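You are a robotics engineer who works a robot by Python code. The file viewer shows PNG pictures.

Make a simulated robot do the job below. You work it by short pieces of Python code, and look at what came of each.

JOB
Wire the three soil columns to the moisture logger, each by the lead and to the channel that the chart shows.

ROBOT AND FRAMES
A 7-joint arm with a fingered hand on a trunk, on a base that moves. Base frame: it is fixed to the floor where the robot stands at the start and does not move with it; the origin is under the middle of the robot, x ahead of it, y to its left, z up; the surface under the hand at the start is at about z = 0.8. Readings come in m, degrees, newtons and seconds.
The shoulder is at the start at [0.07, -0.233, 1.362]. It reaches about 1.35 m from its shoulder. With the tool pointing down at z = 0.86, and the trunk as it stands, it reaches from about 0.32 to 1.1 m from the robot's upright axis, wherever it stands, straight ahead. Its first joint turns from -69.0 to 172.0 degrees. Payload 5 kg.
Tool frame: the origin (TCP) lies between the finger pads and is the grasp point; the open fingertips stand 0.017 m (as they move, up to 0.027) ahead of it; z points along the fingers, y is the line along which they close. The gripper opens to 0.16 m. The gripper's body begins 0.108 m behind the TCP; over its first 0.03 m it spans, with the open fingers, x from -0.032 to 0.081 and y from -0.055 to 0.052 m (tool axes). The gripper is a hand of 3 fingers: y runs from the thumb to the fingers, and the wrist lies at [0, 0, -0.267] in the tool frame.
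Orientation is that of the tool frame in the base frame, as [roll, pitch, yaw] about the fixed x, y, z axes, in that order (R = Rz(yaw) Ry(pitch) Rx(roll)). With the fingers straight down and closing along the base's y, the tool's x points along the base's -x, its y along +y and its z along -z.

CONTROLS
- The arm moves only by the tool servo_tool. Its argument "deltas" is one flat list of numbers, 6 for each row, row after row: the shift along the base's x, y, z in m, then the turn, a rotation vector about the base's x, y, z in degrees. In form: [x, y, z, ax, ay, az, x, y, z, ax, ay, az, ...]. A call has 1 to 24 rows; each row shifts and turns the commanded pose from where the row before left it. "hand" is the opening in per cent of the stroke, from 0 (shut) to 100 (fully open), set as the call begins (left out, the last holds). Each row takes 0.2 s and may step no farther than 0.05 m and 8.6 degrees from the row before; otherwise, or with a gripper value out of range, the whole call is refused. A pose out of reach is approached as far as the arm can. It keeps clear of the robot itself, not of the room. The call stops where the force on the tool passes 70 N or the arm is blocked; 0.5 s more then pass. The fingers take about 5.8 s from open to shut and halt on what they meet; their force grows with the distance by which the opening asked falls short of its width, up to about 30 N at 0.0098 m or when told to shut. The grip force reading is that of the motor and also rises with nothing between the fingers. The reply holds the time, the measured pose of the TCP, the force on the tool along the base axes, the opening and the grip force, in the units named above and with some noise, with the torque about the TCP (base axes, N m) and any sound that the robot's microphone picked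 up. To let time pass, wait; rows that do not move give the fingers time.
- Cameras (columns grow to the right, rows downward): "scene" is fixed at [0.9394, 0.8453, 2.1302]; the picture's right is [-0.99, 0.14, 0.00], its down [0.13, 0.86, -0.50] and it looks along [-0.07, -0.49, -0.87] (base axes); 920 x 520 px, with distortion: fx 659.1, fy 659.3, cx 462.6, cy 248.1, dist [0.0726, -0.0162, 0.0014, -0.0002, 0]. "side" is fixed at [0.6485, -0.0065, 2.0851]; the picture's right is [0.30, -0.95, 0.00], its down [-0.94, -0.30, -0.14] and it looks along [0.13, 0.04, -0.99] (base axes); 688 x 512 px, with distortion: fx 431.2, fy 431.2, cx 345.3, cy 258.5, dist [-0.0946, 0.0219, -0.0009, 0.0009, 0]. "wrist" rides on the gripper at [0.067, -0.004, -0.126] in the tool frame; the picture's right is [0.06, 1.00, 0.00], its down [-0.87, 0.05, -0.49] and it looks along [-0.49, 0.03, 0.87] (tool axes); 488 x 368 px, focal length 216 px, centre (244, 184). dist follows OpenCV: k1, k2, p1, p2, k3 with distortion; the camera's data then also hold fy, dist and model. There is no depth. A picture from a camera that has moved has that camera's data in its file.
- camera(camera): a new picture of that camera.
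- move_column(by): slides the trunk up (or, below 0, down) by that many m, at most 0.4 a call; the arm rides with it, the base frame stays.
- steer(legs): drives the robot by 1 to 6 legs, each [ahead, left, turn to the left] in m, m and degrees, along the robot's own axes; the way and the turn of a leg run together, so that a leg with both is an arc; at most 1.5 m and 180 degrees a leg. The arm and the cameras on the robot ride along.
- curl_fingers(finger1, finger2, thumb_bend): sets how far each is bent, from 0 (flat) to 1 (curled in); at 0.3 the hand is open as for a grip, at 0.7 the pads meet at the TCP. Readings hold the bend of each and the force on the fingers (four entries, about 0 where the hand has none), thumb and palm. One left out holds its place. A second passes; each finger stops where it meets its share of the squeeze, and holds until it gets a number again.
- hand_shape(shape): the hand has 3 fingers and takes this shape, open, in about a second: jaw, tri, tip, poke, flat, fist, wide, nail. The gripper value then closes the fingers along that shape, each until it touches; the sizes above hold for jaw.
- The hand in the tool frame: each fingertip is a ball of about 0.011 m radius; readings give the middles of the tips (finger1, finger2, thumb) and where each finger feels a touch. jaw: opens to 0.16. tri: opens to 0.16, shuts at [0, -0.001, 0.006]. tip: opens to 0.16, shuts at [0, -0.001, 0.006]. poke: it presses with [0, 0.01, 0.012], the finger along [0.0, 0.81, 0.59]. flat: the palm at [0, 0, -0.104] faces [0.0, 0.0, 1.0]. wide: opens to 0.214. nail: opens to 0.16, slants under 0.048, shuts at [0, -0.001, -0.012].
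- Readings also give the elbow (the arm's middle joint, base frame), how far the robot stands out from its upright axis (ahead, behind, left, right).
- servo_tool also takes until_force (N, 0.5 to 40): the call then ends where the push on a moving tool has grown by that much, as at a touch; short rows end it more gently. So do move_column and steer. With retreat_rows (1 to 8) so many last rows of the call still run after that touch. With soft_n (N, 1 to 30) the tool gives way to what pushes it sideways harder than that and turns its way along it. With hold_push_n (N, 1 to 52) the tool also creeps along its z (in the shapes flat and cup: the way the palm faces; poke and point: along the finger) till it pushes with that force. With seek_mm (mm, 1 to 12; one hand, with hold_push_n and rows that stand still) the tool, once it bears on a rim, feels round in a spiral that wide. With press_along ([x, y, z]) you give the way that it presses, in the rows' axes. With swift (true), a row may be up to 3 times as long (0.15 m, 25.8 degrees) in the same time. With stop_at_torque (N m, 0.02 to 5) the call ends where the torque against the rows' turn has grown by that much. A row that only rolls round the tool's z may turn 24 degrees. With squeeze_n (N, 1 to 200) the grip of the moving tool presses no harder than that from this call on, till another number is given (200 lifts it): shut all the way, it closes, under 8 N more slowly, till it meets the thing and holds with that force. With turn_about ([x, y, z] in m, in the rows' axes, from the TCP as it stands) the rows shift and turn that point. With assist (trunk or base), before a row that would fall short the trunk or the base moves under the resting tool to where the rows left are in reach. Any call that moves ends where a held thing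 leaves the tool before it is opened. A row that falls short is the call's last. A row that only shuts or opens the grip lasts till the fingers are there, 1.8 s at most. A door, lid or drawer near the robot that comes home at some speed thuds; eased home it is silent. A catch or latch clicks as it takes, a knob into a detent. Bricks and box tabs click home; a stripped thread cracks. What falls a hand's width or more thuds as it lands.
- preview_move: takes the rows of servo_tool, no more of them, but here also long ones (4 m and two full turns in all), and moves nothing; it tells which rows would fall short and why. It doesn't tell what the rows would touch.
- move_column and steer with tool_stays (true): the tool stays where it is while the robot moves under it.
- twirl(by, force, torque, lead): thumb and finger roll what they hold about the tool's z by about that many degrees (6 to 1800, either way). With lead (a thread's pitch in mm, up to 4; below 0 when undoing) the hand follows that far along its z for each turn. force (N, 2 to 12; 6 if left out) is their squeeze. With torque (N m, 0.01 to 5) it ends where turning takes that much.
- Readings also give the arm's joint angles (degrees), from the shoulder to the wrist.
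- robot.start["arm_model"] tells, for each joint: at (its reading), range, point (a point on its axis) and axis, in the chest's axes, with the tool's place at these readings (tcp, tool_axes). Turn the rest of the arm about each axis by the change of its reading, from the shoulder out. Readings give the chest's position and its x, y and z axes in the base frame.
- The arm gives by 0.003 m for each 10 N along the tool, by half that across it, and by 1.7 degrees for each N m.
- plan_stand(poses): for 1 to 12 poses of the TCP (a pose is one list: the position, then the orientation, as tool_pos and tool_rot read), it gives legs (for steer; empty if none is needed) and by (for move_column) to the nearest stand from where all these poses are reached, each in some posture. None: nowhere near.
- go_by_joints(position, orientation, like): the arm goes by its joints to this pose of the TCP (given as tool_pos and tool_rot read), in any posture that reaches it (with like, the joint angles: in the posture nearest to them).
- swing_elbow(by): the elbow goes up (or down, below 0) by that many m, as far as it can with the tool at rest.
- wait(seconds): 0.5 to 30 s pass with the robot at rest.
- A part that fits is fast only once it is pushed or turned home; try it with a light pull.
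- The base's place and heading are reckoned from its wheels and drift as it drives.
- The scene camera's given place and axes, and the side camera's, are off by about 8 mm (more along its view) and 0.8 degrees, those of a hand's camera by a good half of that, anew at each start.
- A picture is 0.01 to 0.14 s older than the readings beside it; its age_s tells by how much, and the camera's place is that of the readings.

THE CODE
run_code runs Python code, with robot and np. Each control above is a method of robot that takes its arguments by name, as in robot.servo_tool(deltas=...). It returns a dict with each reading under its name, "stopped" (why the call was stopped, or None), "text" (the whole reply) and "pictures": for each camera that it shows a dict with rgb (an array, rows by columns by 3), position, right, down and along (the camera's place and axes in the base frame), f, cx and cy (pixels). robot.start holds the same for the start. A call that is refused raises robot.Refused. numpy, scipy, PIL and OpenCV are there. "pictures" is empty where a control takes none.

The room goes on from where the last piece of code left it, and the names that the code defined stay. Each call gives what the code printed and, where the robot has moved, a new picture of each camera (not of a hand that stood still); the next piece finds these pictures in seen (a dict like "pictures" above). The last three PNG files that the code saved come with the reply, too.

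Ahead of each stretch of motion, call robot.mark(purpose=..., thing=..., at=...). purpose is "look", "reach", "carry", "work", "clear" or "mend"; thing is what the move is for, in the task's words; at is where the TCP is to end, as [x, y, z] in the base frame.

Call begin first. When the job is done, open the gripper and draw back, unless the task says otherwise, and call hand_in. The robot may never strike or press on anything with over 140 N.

Request:
begin()

```text
The code runs in /workdir/runs/start0.
clock: 0.0
tool_pos: [0.669, -0.1817, 1.1567]
tool_rot: [179.9, -0.1, 180.0]
contact_force: [0.5, 0.3, 0.2]
torque: [0.0, -0.01, -0.03]
finger_gap: 0.1599
grip_force: 0.1
shape: jaw
bend: [0.3, 0.3, 0.3]
finger forces: [0.0, 0.0, 0.0, 0.1, 0.1, 0.0]
fingertips: [[0.0154, 0.0899, 0.0072], [-0.0152, 0.0899, 0.0067], [0.0001, -0.0924, 0.005]]
joint angles: [115.5, 40.0, -103.9, 117.2, -83.8, 18.2, 75.9]
elbow: [0.4809, -0.5679, 1.5507]
trunk travel left (down, up): [-0.752, 0.188]
robot x, y, heading: [0.0005, 0.0002, -0.1]
stands out: [0.726, 0.28, 0.28, 0.66]
chest position: [0.0064, -0.0054, 1.3597]
chest axes: [[1.0, 0.0, -0.0043], [0.0, 1.0, 0.0038], [0.0043, -0.0038, 1.0]]
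at 0 s; pictures: scene, wrist, side
```

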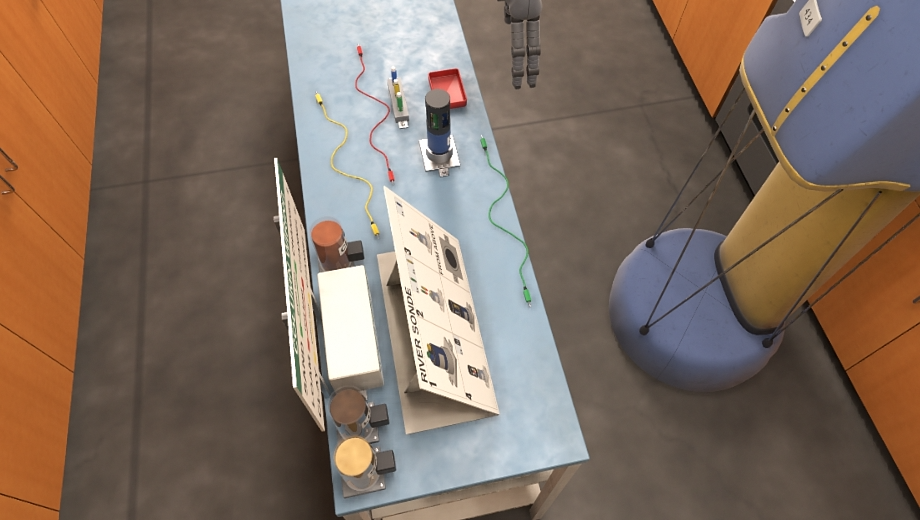

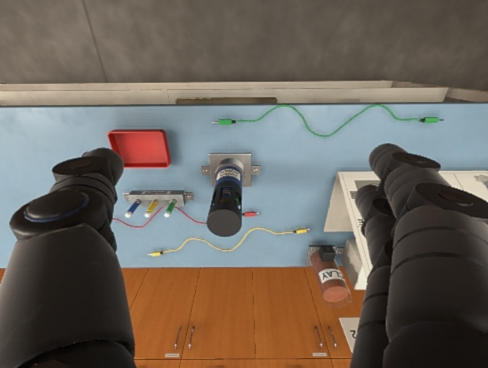

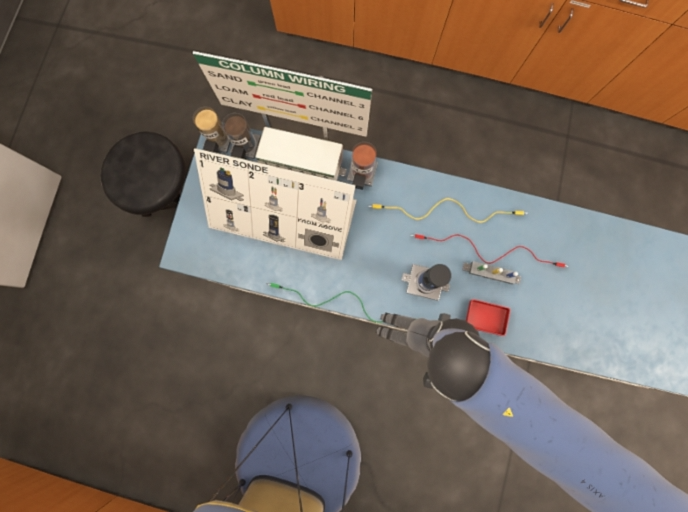

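```python
import cv2, numpy as np
from PIL import Image
print(robot.start.keys())
P=robot.start['pictures']
for k,v in P.items(): print(k,{a:b for a,b in v.items() if a!='rgb'})
print(robot.start['arm_model'])
def crop(pic,box,s,name):
    im=pic['rgb'] if isinstance(pic,dict) else pic
    x0,y0,x1,y1=box
    c=cv2.resize(im[y0:y1,x0:x1],None,fx=s,fy=s,interpolation=cv2.INTER_CUBIC)
    Image.fromarray(c).save(name)
crop(P['side'],(170,40,400,270),5,'a.png')
crop(P['scene'],(260,140,520,510),3.5,'b.png')
crop(P['wrist'],(200,90,460,368),4,'c.png')
```

```text
dict_keys(['stopped', 'text', 'clock', 'tool_pos', 'tool_rot', 'contact_force', 'torque', 'finger_gap', 'grip_force', 'shape', 'bend', 'finger forces', 'fingertips', 'joint angles', 'elbow', 'trunk travel left (down, up)', 'robot x, y, heading', 'stands out', 'chest position', 'chest axes', 'pictures', 'arm_model'])
scene {'position': array([0.9394, 0.8453, 2.1302]), 'right': array([-0.9895,  0.1448,  0.    ]), 'down': array([ 0.1256,  0.8582, -0.4977]), 'along': array([-0.072 , -0.4924, -0.8674]), 'f': 659.1, 'cx': 462.6, 'cy': 248.1, 'fy': 659.3, 'dist': array([ 0.0726, -0.0162,  0.0014, -0.0002,  0.    ]), 'model': 'radial', 'age_s': 0.086}
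wrist {'position': array([ 0.6042, -0.1849,  1.2826]), 'right': array([-6.010e-02,  9.982e-01,  1.000e-04]), 'down': array([0.8692, 0.0523, 0.4918]), 'along': array([ 0.4909,  0.0295, -0.8707]), 'f': 215.5, 'cx': 244.0, 'cy': 184.0, 'age_s': 0.071}
side {'position': array([ 0.6485, -0.0065,  2.0851]), 'right': array([ 0.3004, -0.9538,  0.    ]), 'down': array([-0.9445, -0.2974, -0.1396]), 'along': array([ 0.1331,  0.0419, -0.9902]), 'f': 431.2, 'cx': 345.3, 'cy': 258.5, 'fy': 431.2, 'dist': array([-0.0946,  0.0219, -0.0009,  0.0009,  0.    ]), 'model': 'radial', 'age_s': 0.071}
{'at': [115.47, 39.96, -103.88, 117.24, -83.76, 18.23, 75.93], 'range': [[-66.0, 170.0], [-23.0, 147.0], [-147.0, 147.0], [2.0, 144.0], [-84.0, 84.0], [-115.0, 115.0], [-172.0, 172.0]], 'point': [[0.0641, -0.14, 0.0014], [0.0641, -0.228, 0.0017], [0.1804, -0.336, 0.0582], [0.477, -0.5599, 0.1919], [0.6286, -0.1633, 0.1584], [0.6579, -0.1711, 0.0692], [0.6584, -0.1715, 0.0142]], 'axis': [[0.0, -1.0, 0.0038], [0.434, -0.0035, -0.9009], [0.6906, -0.6409, 0.3351], [-0.2825, 0.1875, 0.9408], [0.9188, -0.2291, 0.3216], [0.2435, 0.9699, -0.0046], [0.0078, -0.0067, -0.9999]], 'slides': [False, False, False, False, False, False, False], 'tcp': [0.66, -0.1729, -0.1976], 'tool_axes': [[-1.0, 0.0003, -0.0078], [0.0003, 1.0, -0.0067], [0.0078, -0.0067, -0.9999]]}
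at 0 s; pictures: a.png, b.png, c.png
```

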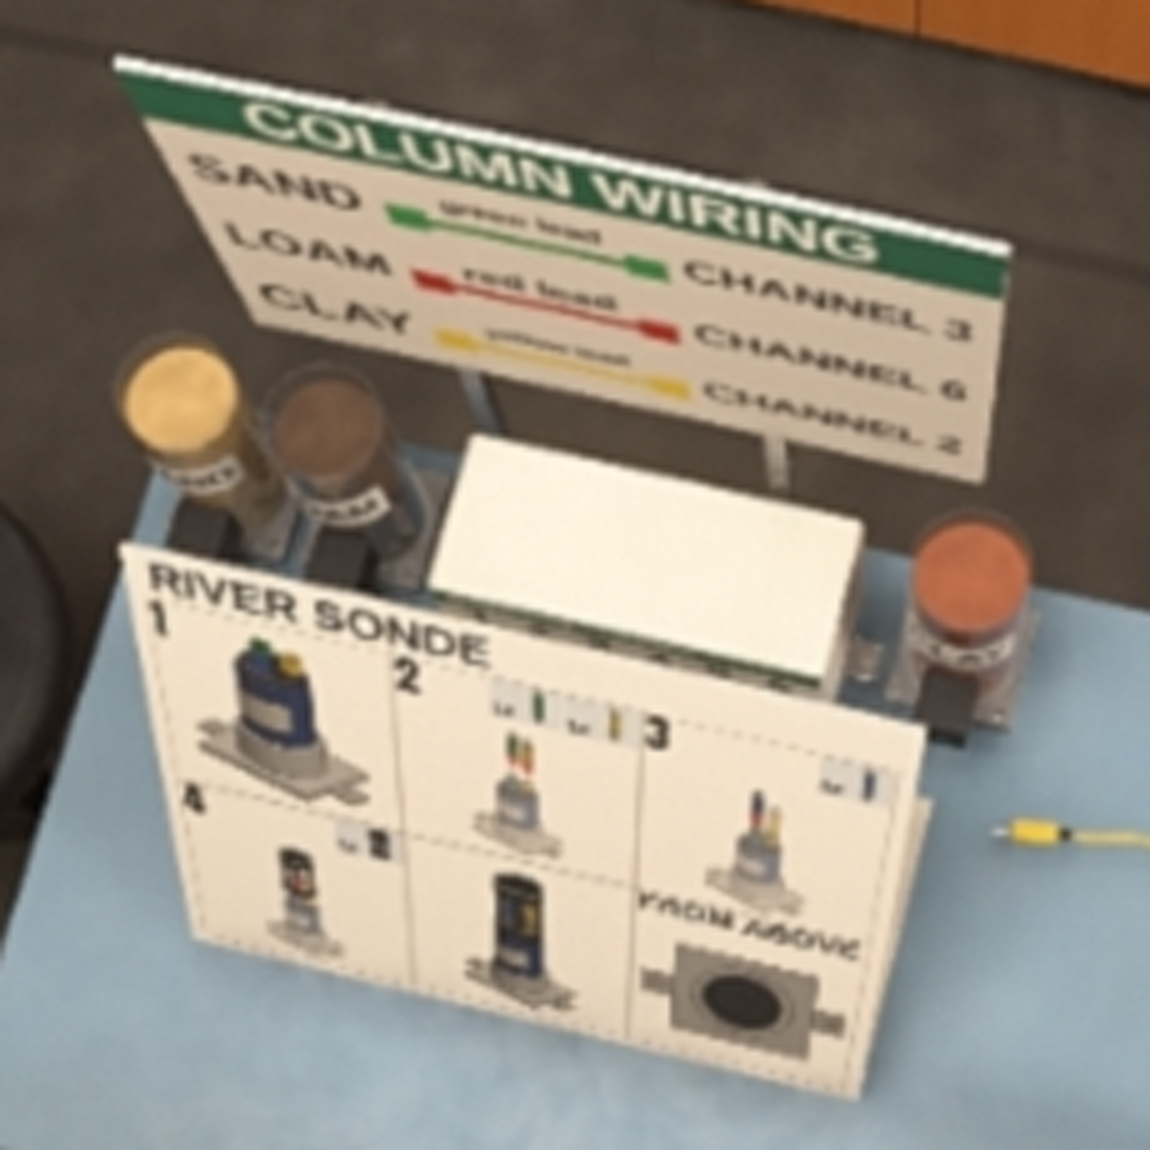

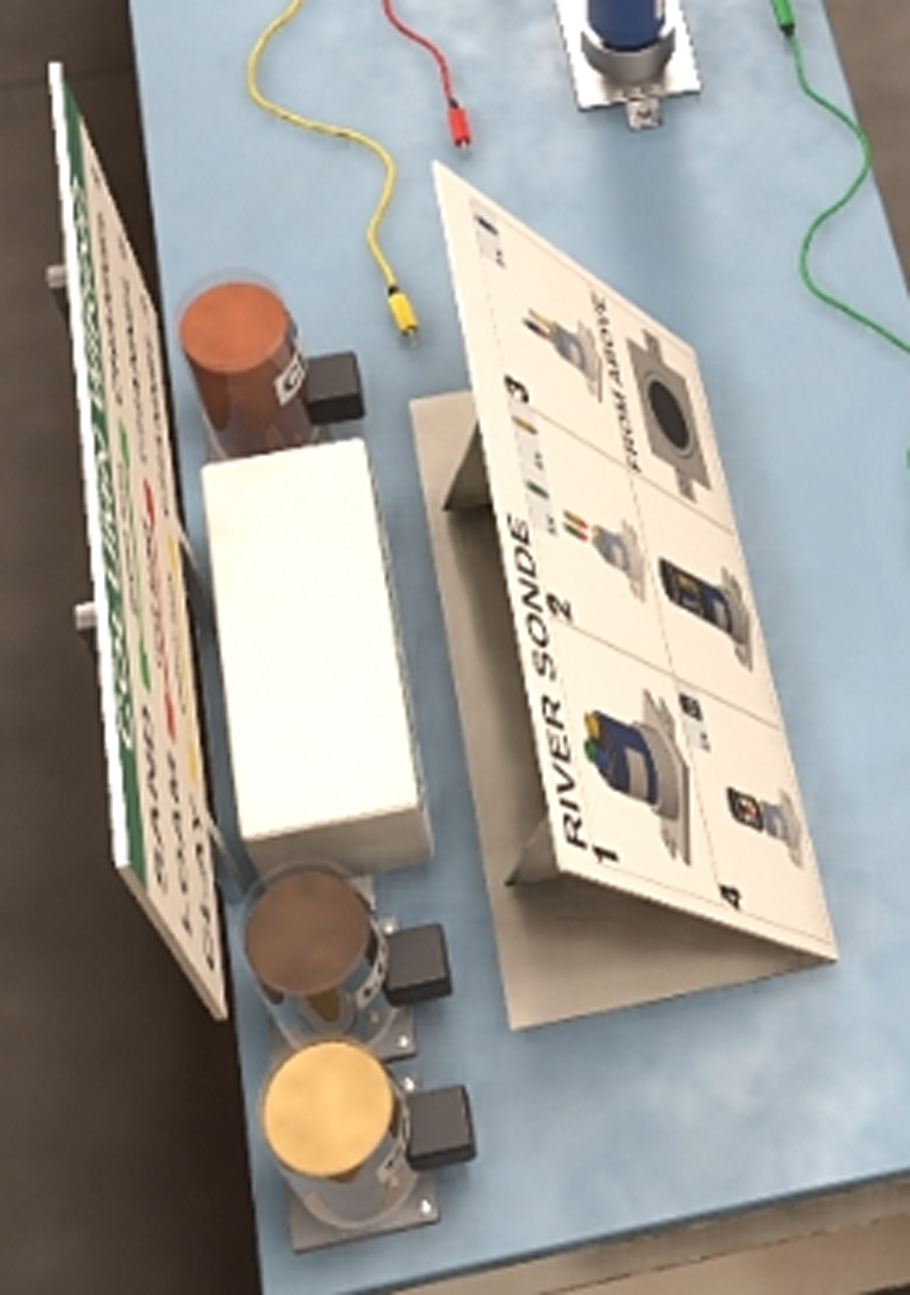

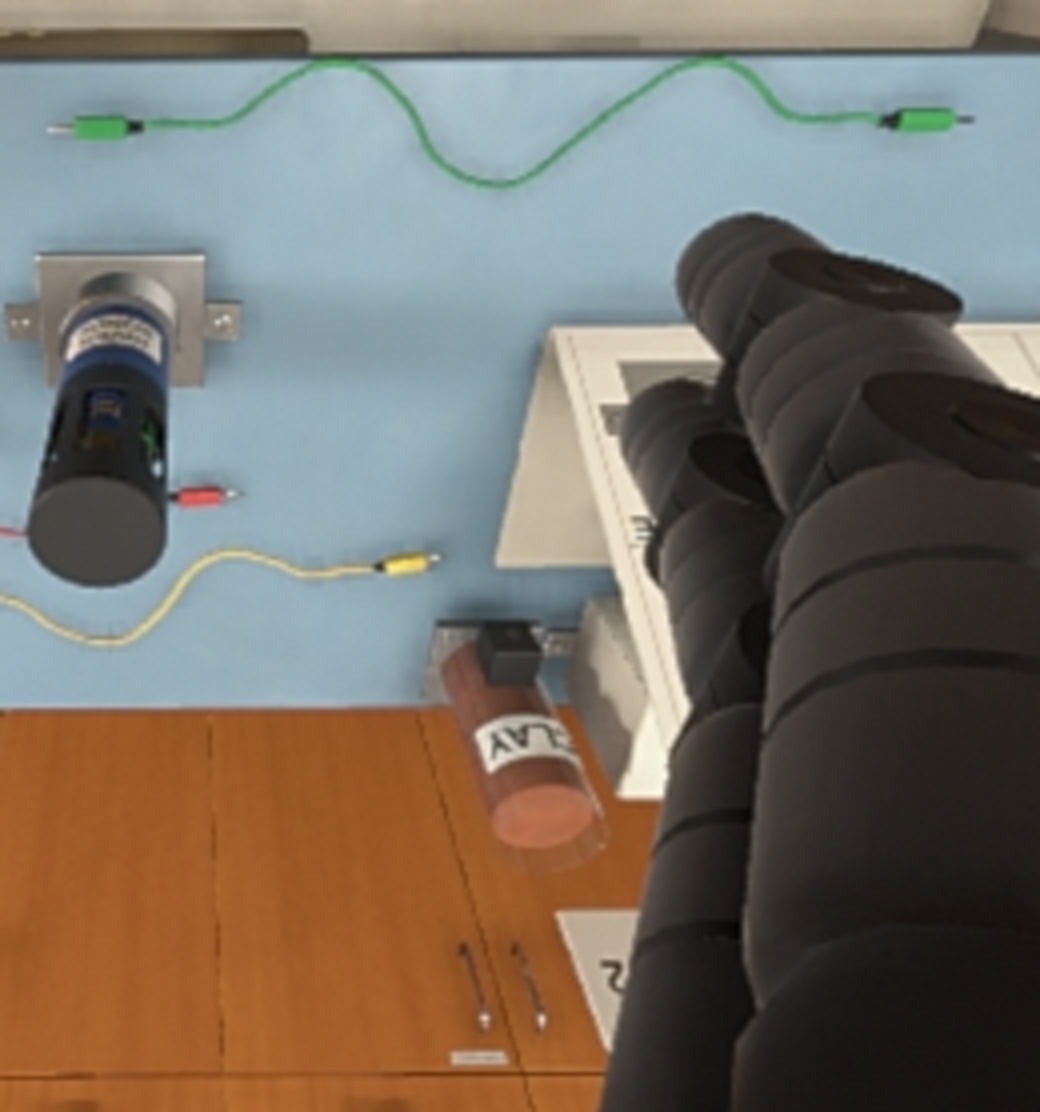

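```python
def K(p): return np.array([[p['f'],0,p['cx']],[0,p.get('fy',p['f']),p['cy']],[0,0,1.]])
def Rc(p): return np.array([p['right'],p['down'],p['along']])
def ray(p,u,v):
    d=p.get('dist',np.zeros(5))
    xy=cv2.undistortPointsIter(np.array([[[u,v]]],float),K(p),np.array(d,float),None,None,(3,50,1e-9))[0,0]
    r=Rc(p).T@np.array([xy[0],xy[1],1]); return r/np.linalg.norm(r)
def onz(p,u,v,z):
    r=ray(p,u,v); return p['position']+r*(z-p['position'][2])/r[2]
def proj(p,X):
    X=np.atleast_2d(np.array(X,float)); c=(X-p['position'])@Rc(p).T
    return cv2.projectPoints(c,np.zeros(3),np.zeros(3),K(p),np.array(p.get('dist',np.zeros(5)),float))[0][:,0]
def tri(obs):
    A=np.zeros((3,3));b=np.zeros(3)
    for p,u,v in obs:
        r=ray(p,u,v);M=np.eye(3)-np.outer(r,r);A+=M;b+=M@p['position']
    X=np.linalg.solve(A,b)
    return X,[np.round(proj(p,X)[0]-[u,v],1) for p,u,v in obs]
def avg(cam,n=8):
    ps=[robot.camera(camera=cam)['pictures'][cam] for i in range(n)]
    p=dict(ps[-1]); p['rgb']=np.clip(np.mean([q['rgb'].astype(float) for q in ps],0)+.5,0,255).astype(np.uint8)
    for k in('position','right','down','along'): p[k]=np.mean([q[k] for q in ps],0)
    return p
def cropg(pic,box,s,name,step=10,gamma=1.0):
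    im=pic['rgb'] if isinstance(pic,dict) else pic
    x0,y0,x1,y1=box
    c=cv2.resize(im[y0:y1,x0:x1],None,fx=s,fy=s,interpolation=cv2.INTER_CUBIC)
    if gamma!=1: c=(255*(c/255.)**gamma).astype(np.uint8)
    c=np.ascontiguousarray(c)
    for x in range((x0//step+1)*step,x1,step):
        X=int((x-x0+.5)*s); cv2.line(c,(X,0),(X,8),(255,0,255),1); cv2.putText(c,str(x),(X-12,20),0,0.38,(255,0,255),1)
        for y in range((y0//step+1)*step,y1,step):
            cv2.circle(c,(X,int((y-y0+.5)*s)),1,(255,0,255),-1)
    for y in range((y0//step+1)*step,y1,step):
        Y=int((y-y0+.5)*s); cv2.line(c,(0,Y),(8,Y),(255,0,255),1); cv2.putText(c,str(y),(10,Y+4),0,0.38,(255,0,255),1)
    Image.fromarray(c).save(name)
SC=avg('scene');SI=avg('side');W0=avg('wrist')
cropg(SI,(150,40,400,280),5,'a.png')
cropg(SC,(260,140,520,340),5,'b.png')
cropg(SC,(270,320,600,520),4,'c.png')
print(robot.wait.__doc__)
```

```text
None
at 0 s; pictures: a.png, b.png, c.png
```

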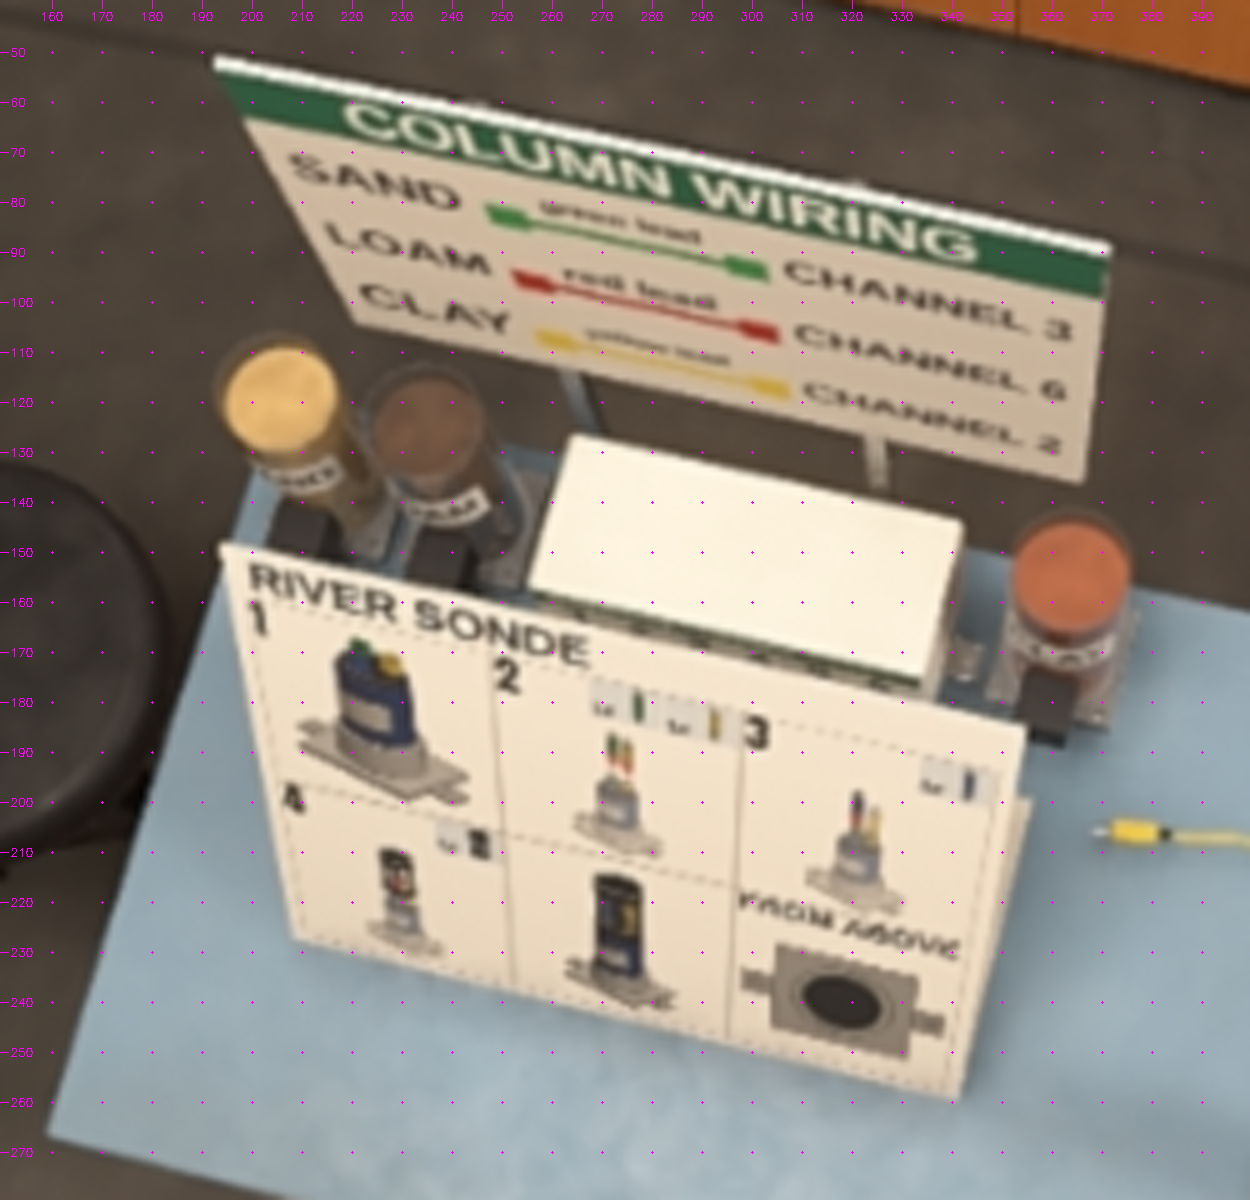

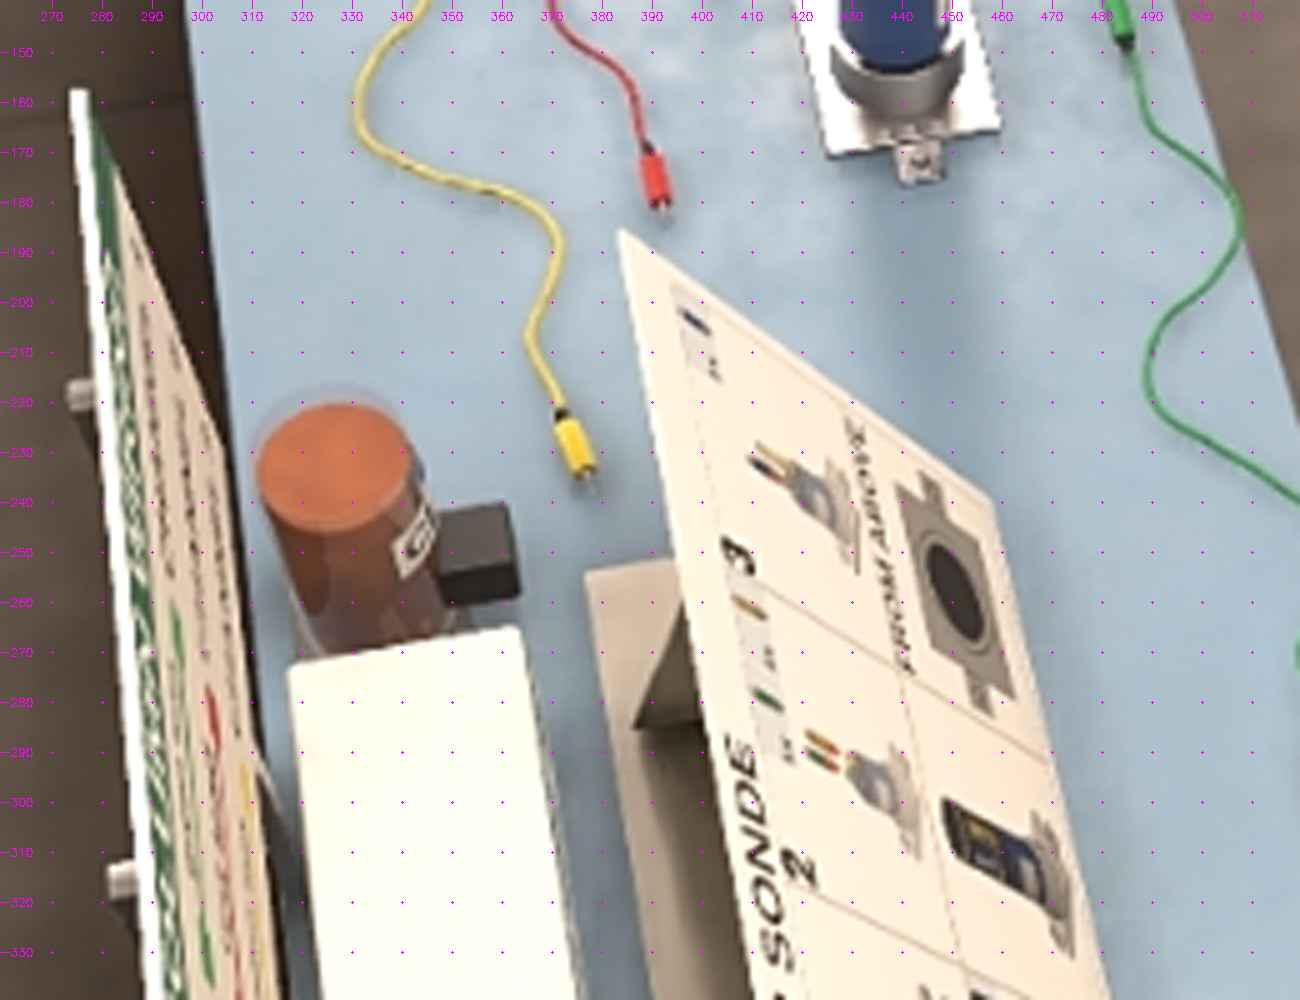

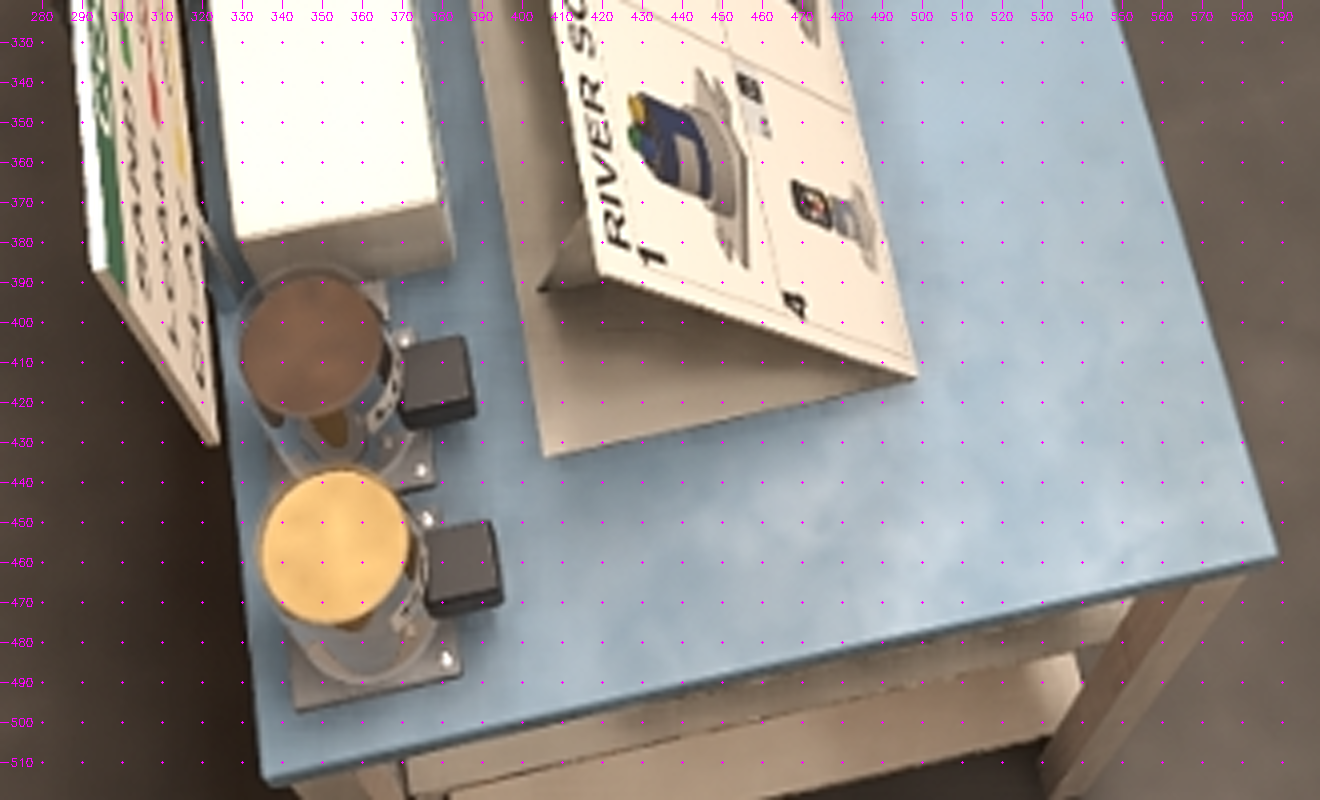

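```python
pts={
'sign top L':((419,388),(194,149)),
'sign top R':((384,185.5),(354,185.5)),
'sign bot L':((498.5,413.5),(208.5,227.5)),
'sign bot R':((458,239.5),(341.7,259.3)),
'base back R':((376.7,254.3),(355.7,199.5)),
'logger top FL':((378.5,370),(255.5,157)),
'logger top BL':((328.7,379),(264,126.3)),
'logger top BR':((317.5,272.7),(342,143.7)),
'logger top FR':((363.3,264.7),(334.3,175.3)),
'table FL':((588.5,457.5),(159,266.5)),
'clay top':((326.5,233),(363.7,155)),
'loam top':((347.5,406),(235,124.5)),
'sand top':((353.3,456),(205.7,119.5)),
'chart TL':((294,386.5),(193,52)),
'chart TR':((275.3,157.7),(371.7,89.3)),
'chart BL':((323.5,430),(221,104)),
'yellow plug L':((374.7,229),(376.7,206)),
}
for k,(a,b) in pts.items():
    X,e=tri([(SC,*a),(SI,*b)]); print(k,X.round(4),e)
print(onz(SC,405.5,433.5,.8),onz(SC,336,513,.8),onz(SC,383,384.5,.8))
cropg(SI,(360,180,580,345),5,'a.png')
cropg(SC,(300,30,545,320),4,'b.png')
cropg(W0,(90,90,460,320),3.5,'c.png')
```

```text
sign top L [0.9519 0.4914 1.0464] [array([5.8, 1.2]), array([ 2.2, -3.1])]
sign top R [0.9771 0.0697 1.0487] [array([3.6, 1.2]), array([ 1.7, -2.5])]
sign bot L [0.7998 0.481  0.7819] [array([5.7, 1. ]), array([ 2.3, -3. ])]
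sign bot R [0.8266 0.056  0.7782] [array([3.5, 0.8]), array([ 1.6, -2.2])]
base back R [1.0202 0.0708 0.7808] [array([3.9, 1.1]), array([ 1.7, -2.5])]
logger top FL [1.0305 0.3871 0.8746] [array([4.9, 1.2]), array([ 1.9, -2.8])]
logger top BL [1.1272 0.3934 0.8814] [array([4.9, 1.3]), array([ 1.8, -2.8])]
logger top BR [1.1426 0.1544 0.8797] [array([3.8, 1.2]), array([ 1.6, -2.4])]
logger top FR [1.0448 0.1467 0.8751] [array([4.1, 1.2]), array([ 1.8, -2.6])]
table FL [0.6373 0.5902 0.7771] [array([6.2, 0.8]), array([ 2.5, -3. ])]
clay top [1.1144 0.0802 0.9148] [array([3.8, 1.3]), array([ 1.7, -2.5])]
loam top [1.0907 0.4637 0.9209] [array([4.2, 1. ]), array([ 1.5, -2.3])]
sand top [1.084  0.5541 0.9167] [array([5.3, 1.2]), array([ 1.8, -2.7])]
chart TL [1.1296 0.5111 1.1963] [array([5. , 1.4]), array([ 1.6, -2.8])]
chart TR [1.1566 0.0884 1.1952] [array([3. , 1.4]), array([ 1.4, -2.1])]
chart BL [1.1282 0.5111 0.9535] [array([5.5, 1.3]), array([ 1.9, -3. ])]
yellow plug L [1.0193 0.0022 0.7829] [array([3.8, 1.1]), array([ 1.8, -2.5])]
[1.00308918 0.49465019 0.8       ] [1.14561722 0.62013467 0.8       ] [1.03923051 0.38836214 0.8       ]
at 0 s; pictures: a.png, b.png, c.png
```

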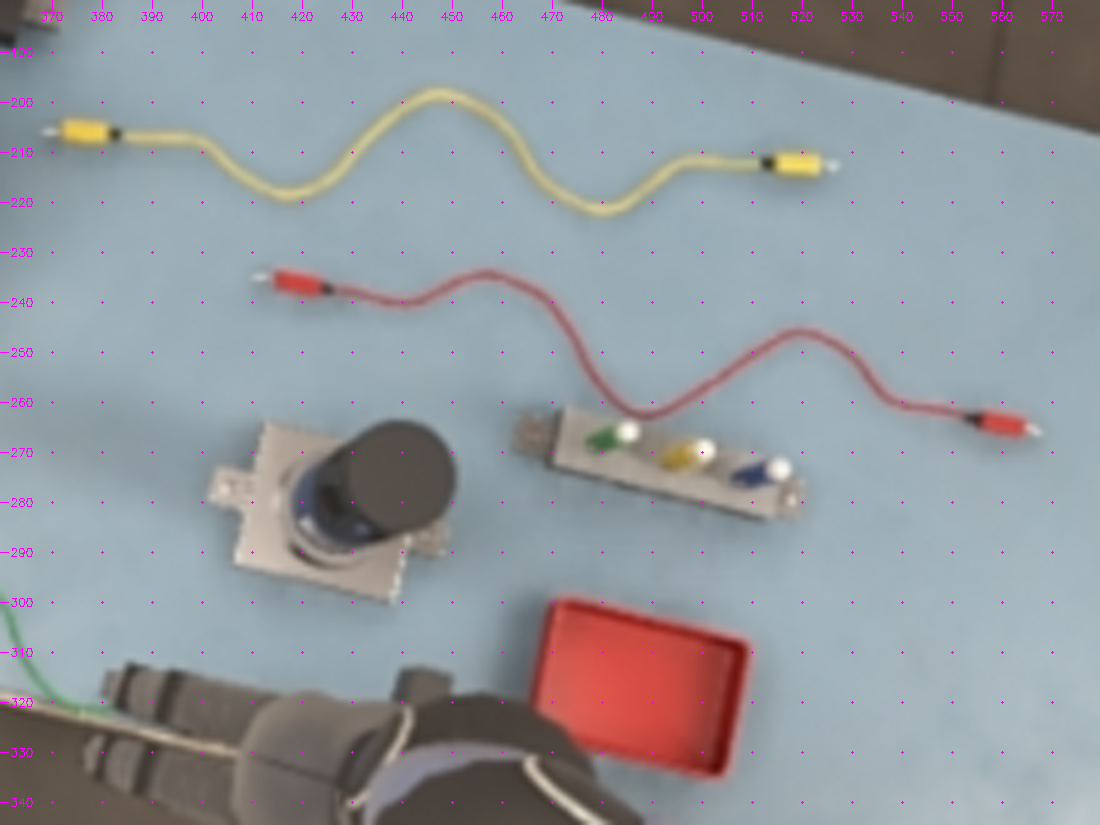

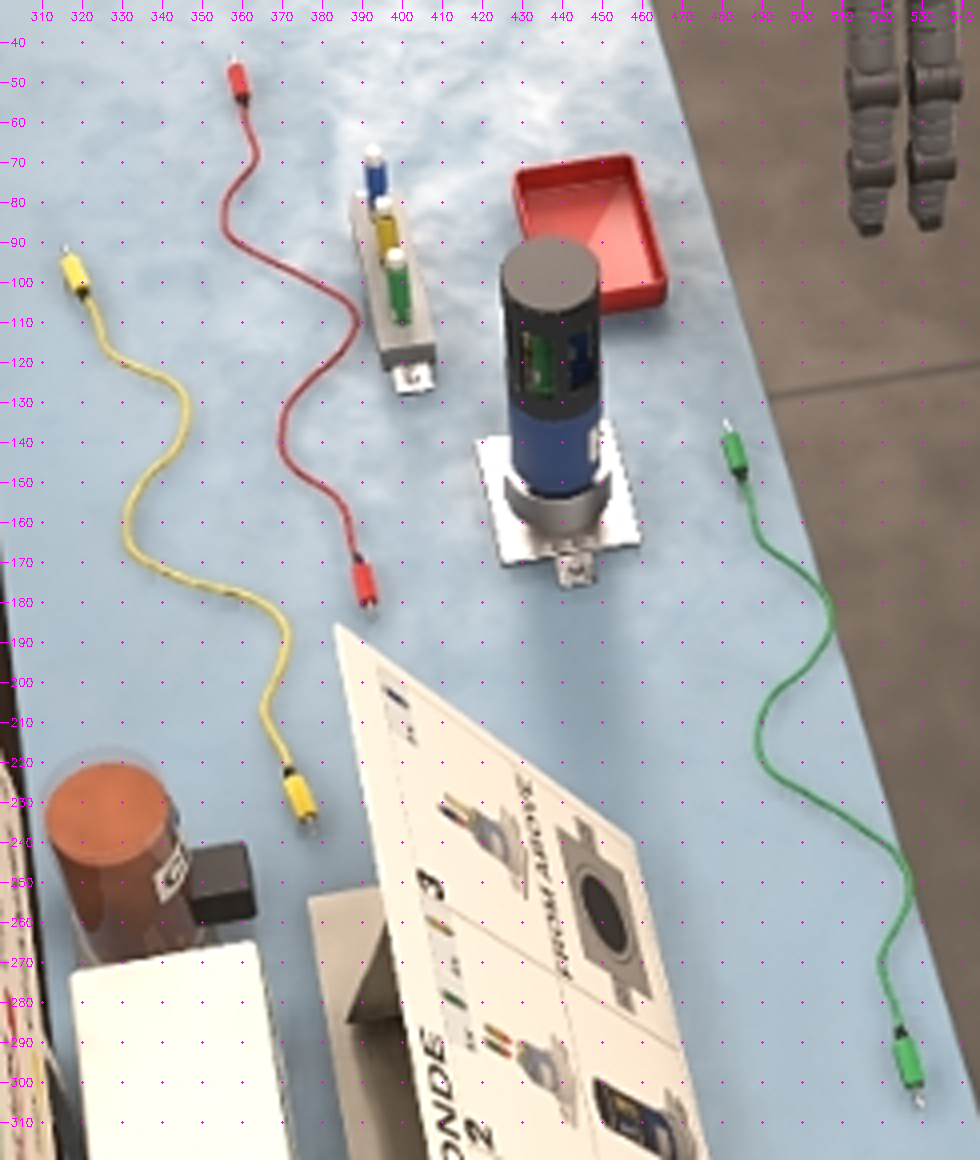

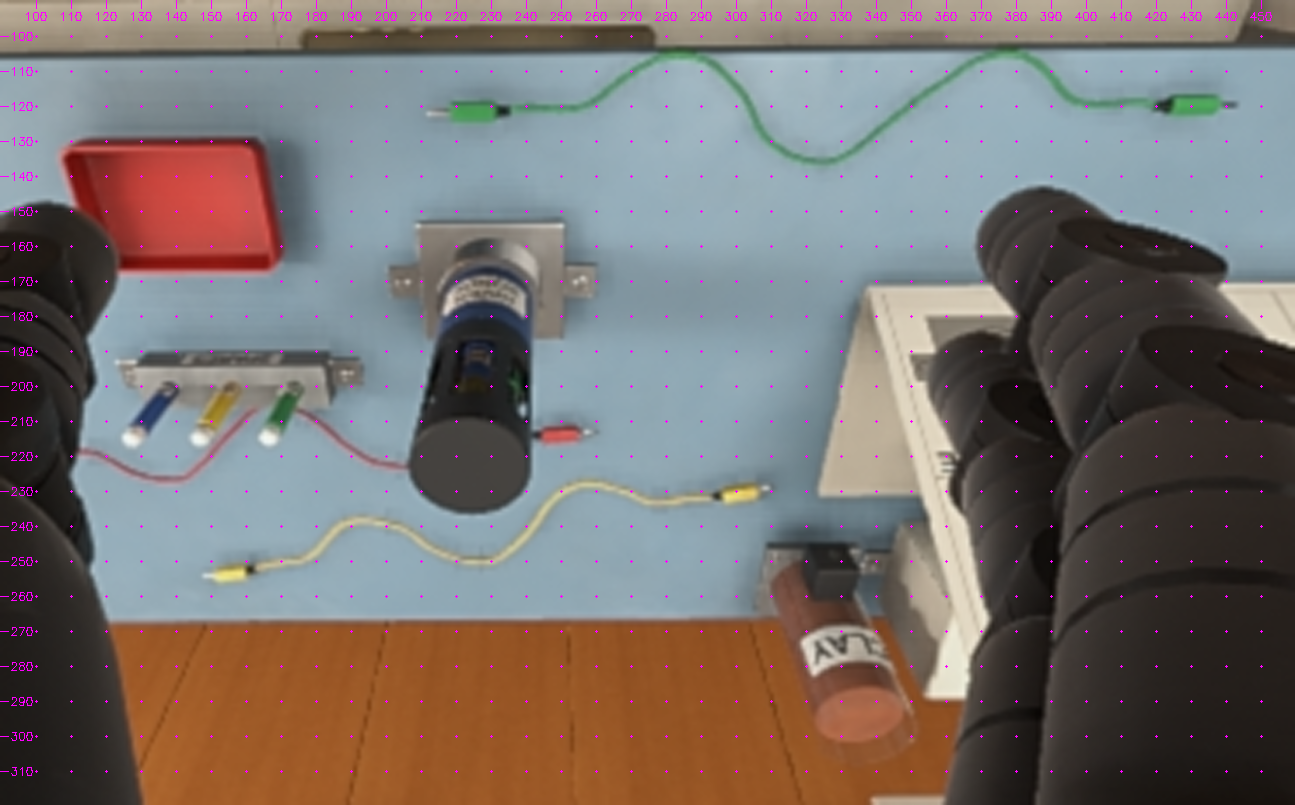

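```python
from scipy.optimize import least_squares
from scipy.spatial.transform import Rotation as Rot
def Rm(r): return Rot.from_euler('xyz',r['tool_rot'] if isinstance(r,dict) else r,degrees=True).as_matrix()
r0=robot.start
tips=np.array(r0['fingertips'])@Rm(r0).T+r0['tool_pos']
print(tips, proj(SC,tips), proj(SI,tips), proj(W0,tips))
am=r0['arm_model']
CA=np.array(r0['chest axes']); CP=np.array(r0['chest position'])
JP=np.array(am['point'])@CA+CP
print(JP.round(3)); print(proj(SI,JP[3:]))
cropg(SI,(365,295,525,420),7,'a.png')
cropg(SC,(485,0,565,100),9,'b.png')
cropg(W0,(285,215,385,320),10,'c.png',gamma=0.7)
```

```text
[[ 0.65358773 -0.09178757  1.1496838 ]
 [ 0.68418856 -0.09178844  1.1501304 ]
 [ 0.66889099 -0.27409113  1.15153892]] [[535.72854337  73.07863012]
 [520.76730434  74.60184674]
 [512.01362709  10.52078507]] [[383.88421708 328.82922427]
 [388.02564562 315.17381455]
 [466.99726092 347.18966703]] [[379.83877584 157.46955447]
 [364.68671131 196.66427155]
 [104.18788146 164.60579027]]
[[ 0.071 -0.145  1.36 ]
 [ 0.071 -0.233  1.36 ]
 [ 0.187 -0.342  1.416]
 [ 0.484 -0.566  1.547]
 [ 0.636 -0.169  1.515]
 [ 0.665 -0.177  1.425]
 [ 0.665 -0.177  1.37 ]]
[[733.45226401 575.1944262 ]
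 [461.27421706 365.72650291]
 [455.51602951 342.47330876]
 [447.23108127 340.5966427 ]]
at 0 s; pictures: a.png, b.png, c.png
```

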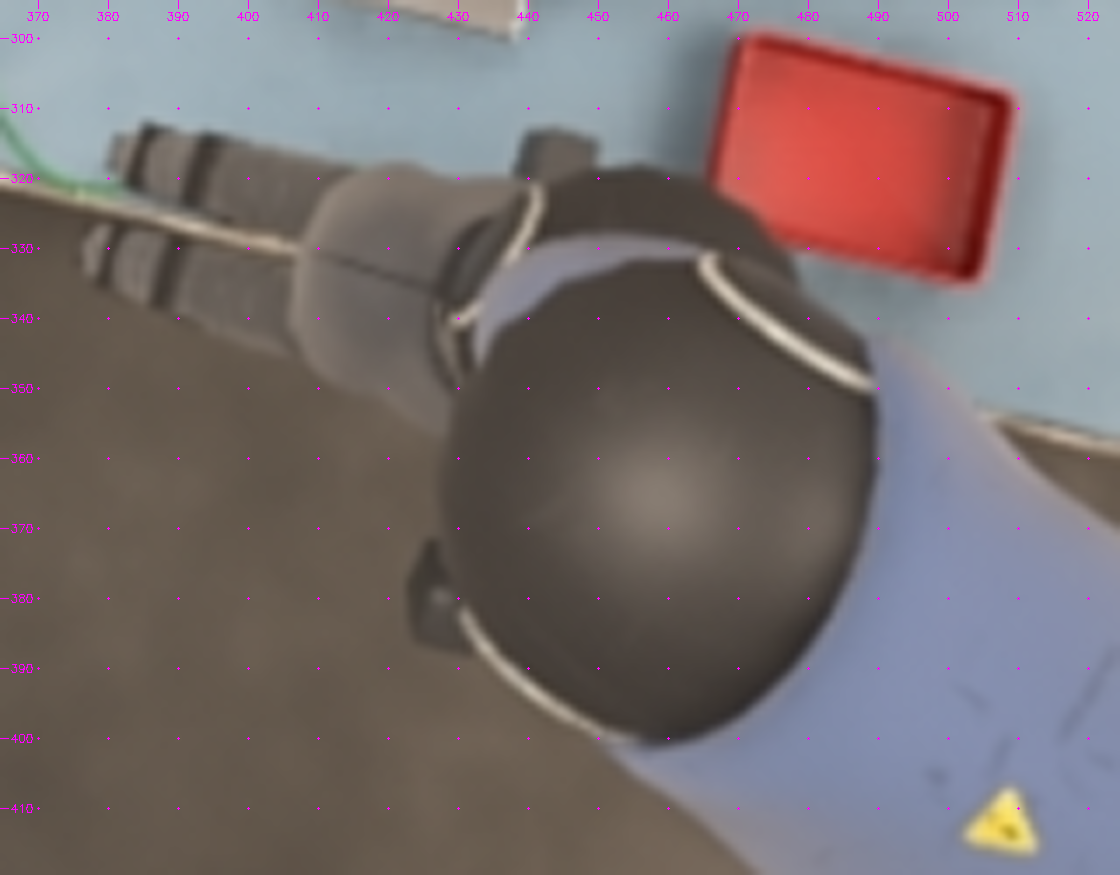

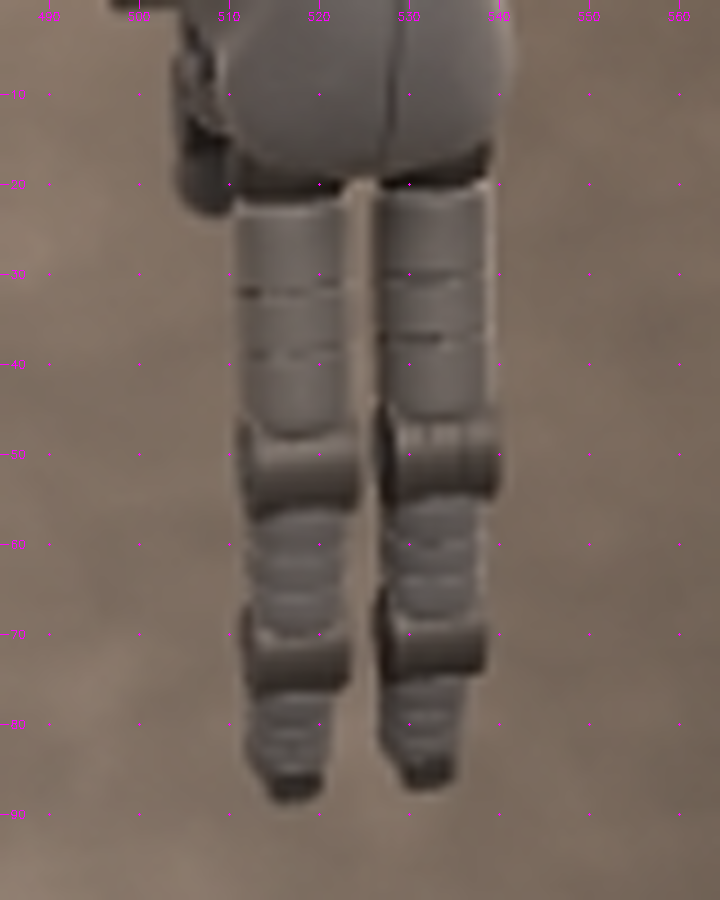

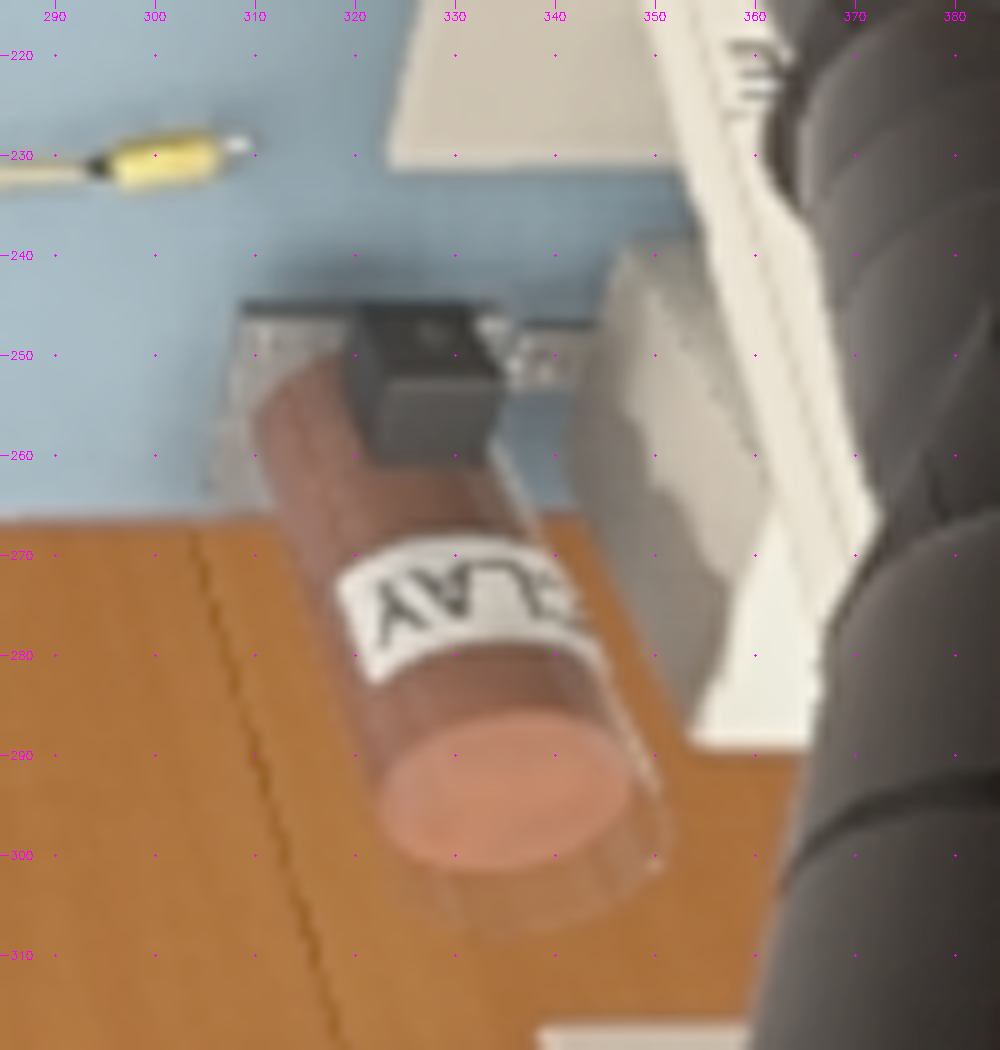

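```python
OB={k:{'SC':a,'SI':b} for k,(a,b) in pts.items()}
OB['yellow plug L']['W0']=(301,230.5)
OB['yellow plug R']={'SC':(318,97.5),'SI':(519,212.5),'W0':(155.5,253.5)}
OB['red plug L']={'SC':(390.7,175.3),'SI':(419,236.3),'W0':(250,213.7)}
OB['red plug R']={'SC':(359,48.7),'SI':(560,264.2)}
OB['green plug R']={'SC':(483.2,142.3),'W0':(224.5,121.5)}
OB['green plug L']={'SC':(526.7,294.7),'W0':(431,119.5)}
OB['sign bot R']['W0']=(337.5,171.5)
OB['base back R']['W0']=(323.2,231)
OB['logger top BR']['W0']=(353.5,288.8)
OB['logger top FR']['W0']=(361.7,263.5)
OB['clay top']['W0']=(335,293.5)
OB['sonde top']={'SC':(437.3,97.5),'SI':(440,274.5),'W0':(224,222.5)}
OB['pg']={'SC':(398.5,93.3),'SI':(485.2,266),'W0':(166.5,214.5)}
OB['py']={'SC':(395.5,80.5),'SI':(500.5,269.5),'W0':(147,214.6)}
OB['pb']={'SC':(392.7,67.7),'SI':(515.5,273.2),'W0':(127.5,214.7)}
OB['chart BR']={'SI':(366.3,136),'W0':(338.3,317.2),'SC':(304.3,229.5)}
OB['clay box TFR']={'SC':(360.7,240),'W0':(324,252.7)}
OB['clay box TFL']={'SC':(362.7,252.3),'W0':(335.5,252.5)}
def adj(p,x):
    q=dict(p); R=Rot.from_rotvec(x[3:6]).as_matrix()
    q['position']=p['position']+x[:3]
    for k in('right','down','along'): q[k]=R@p[k]
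    return q
C0={'SC':SC,'SI':SI,'W0':W0}
names=list(OB)
X0=np.array([tri([(C0[c],*uv) for c,uv in OB[k].items()])[0] for k in names])
plugs=[i for i,k in enumerate(names) if 'plug' in k]
def res(x):
    C={c:adj(C0[c],x[6*i:6*i+6]) for i,c in enumerate(C0)}
    X=x[18:].reshape(-1,3); r=[]
    for i,k in enumerate(names):
        for c,uv in OB[k].items(): r+=list((proj(C[c],X[i])[0]-uv)/0.5)
    for i,s in enumerate((1,1,.55)):
        r+=list(x[6*i:6*i+3]/(0.007*s))+list(x[6*i+3:6*i+6]/np.radians(0.6*s))
    r+=list((proj(C['SC'],tips[:2])-[(531.7,81.5),(516.7,83)]).ravel()/1.0)
    r+=list((proj(C['SI'],tips[:2])-[(381.3,331),(385,317.5)]).ravel()/1.0)
    r+=list((X[plugs,2]-X[plugs,2].mean())/0.0005)
    g=lambda k:X[names.index(k)]
    for a,b in(('sign top L','sign top R'),('chart TL','chart TR'),('logger top BL','logger top BR'),('sand top','clay top')): r.append((g(a)[2]-g(b)[2])/0.001)
    return np.array(r)
s=least_squares(res,np.r_[np.zeros(18),X0.ravel()],loss='soft_l1')
print(s.cost, s.x[:18].reshape(3,6)[:,:3].round(4), np.degrees(s.x[:18].reshape(3,6)[:,3:]).round(2))
XS=dict(zip(names,s.x[18:].reshape(-1,3)))
xSC,xSI,xW=s.x[:6],s.x[6:12],s.x[12:18]
SCc,SIc,Wc=adj(SC,xSC),adj(SI,xSI),adj(W0,xW)
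for k in names: print(k,XS[k].round(4),[np.round(proj({'SC':SCc,'SI':SIc,'W0':Wc}[c],XS[k])[0]-uv,1) for c,uv in OB[k].items()])
```

```text
13.981615985780515 [[-0.0023 -0.011   0.0086]
 [ 0.     -0.0023  0.002 ]
 [ 0.0018 -0.0014 -0.0026]] [[ 0.05  0.62  0.19]
 [-0.08 -0.41 -0.06]
 [ 0.04  0.05 -0.1 ]]
sign top L [0.9478 0.4823 1.0682] [array([ 0.3, -0.1]), array([-0. , -1.2])]
sign top R [0.9722 0.0657 1.0686] [array([0. , 0.4]), array([0.4, 0.1])]
sign bot L [0.7967 0.4715 0.8071] [array([0.2, 0. ]), array([ 0.2, -0.3])]
sign bot R [0.823  0.0544 0.8086] [array([-0.4, -0.2]), array([-0.6,  0.2]), array([-0.1, -0.1])]
base back R [1.0142 0.0672 0.8059] [array([-0.2, -0. ]), array([0.2, 0.1]), array([ 0.3, -0.1])]
logger top FL [1.0244 0.3792 0.8967] [array([0.1, 0. ]), array([ 0.1, -0.1])]
logger top BL [1.1201 0.3855 0.9019] [array([0. , 0.1]), array([0.1, 0. ])]
logger top BR [1.1349 0.1499 0.9018] [array([-0.2, -0.1]), array([-0.1,  0.3]), array([0.1, 0.1])]
logger top FR [1.0383 0.1423 0.8981] [array([0.1, 0.1]), array([0. , 0.1]), array([-0.1,  0.2])]
table FL [0.6362 0.579  0.803 ] [array([0., 0.]), array([ 0., -0.])]
clay top [1.1072 0.0768 0.937 ] [array([-0.1,  0.1]), array([-0. ,  0.1]), array([-0.,  0.])]
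loam top [1.0832 0.4551 0.9407] [array([-0.4, -0.1]), array([-0.4,  0.8])]
sand top [1.0773 0.5444 0.9369] [array([-0., -0.]), array([-0.1,  0. ])]
chart TL [1.1233 0.5019 1.2119] [array([ 0.1, -0. ]), array([ 0. , -0.2])]
chart TR [1.1496 0.0844 1.2121] [array([-0.2,  0. ]), array([-0.1,  0.4])]
chart BL [1.1215 0.5018 0.9727] [array([0.2, 0.1]), array([ 0.2, -0.3])]
yellow plug L [1.0127e+00 7.0000e-04 8.1080e-01] [array([ 0. , -0.2]), array([-0.1, -0. ]), array([0.1, 0.1])]
yellow plug R [ 1.1285 -0.426   0.8109] [array([0.2, 0.1]), array([ 0.1, -0.3]), array([-0. , -0.1])]
red plug L [ 0.9614 -0.1489  0.8109] [array([ 0.1, -0. ]), array([-0. , -0.1]), array([-0.,  0.])]
red plug R [ 1.0097 -0.5895  0.811 ] [array([0.1, 0.5]), array([ 0.4, -0. ])]
green plug R [ 0.7186 -0.2211  0.8109] [array([-0. , -0.1]), array([ 0.1, -0. ])]
green plug L [0.6891 0.2194 0.811 ] [array([0.4, 0.1]), array([-0.2,  0.2])]
sonde top [ 0.8339 -0.2056  1.0064] [array([0.1, 0.3]), array([-0.1,  0.2]), array([-0.2,  0.3])]
pg [ 0.918  -0.345   0.8851] [array([ 0. , -0.1]), array([-0. , -0.2]), array([ 0. , -0.1])]
py [ 0.9216 -0.39    0.8842] [array([-0. , -0.1]), array([-0.1, -0.2]), array([-0. , -0.1])]
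pb [ 0.9244 -0.4346  0.8844] [array([ 0.1, -0.1]), array([-0. , -0.2]), array([-0. , -0.1])]
chart BR [1.1476 0.0837 0.9726] [array([-0.1,  0.2]), array([ 0.3, -0.3]), array([-0.5, -0.3])]
clay box TFR [1.0431 0.0577 0.8613] [array([-0., -0.]), array([ 0., -0.])]
clay box TFL [1.041  0.0893 0.8605] [array([-0.1, -0.1]), array([ 0.1, -0.1])]
at 0 s; pictures: none, as the robot has not moved
```

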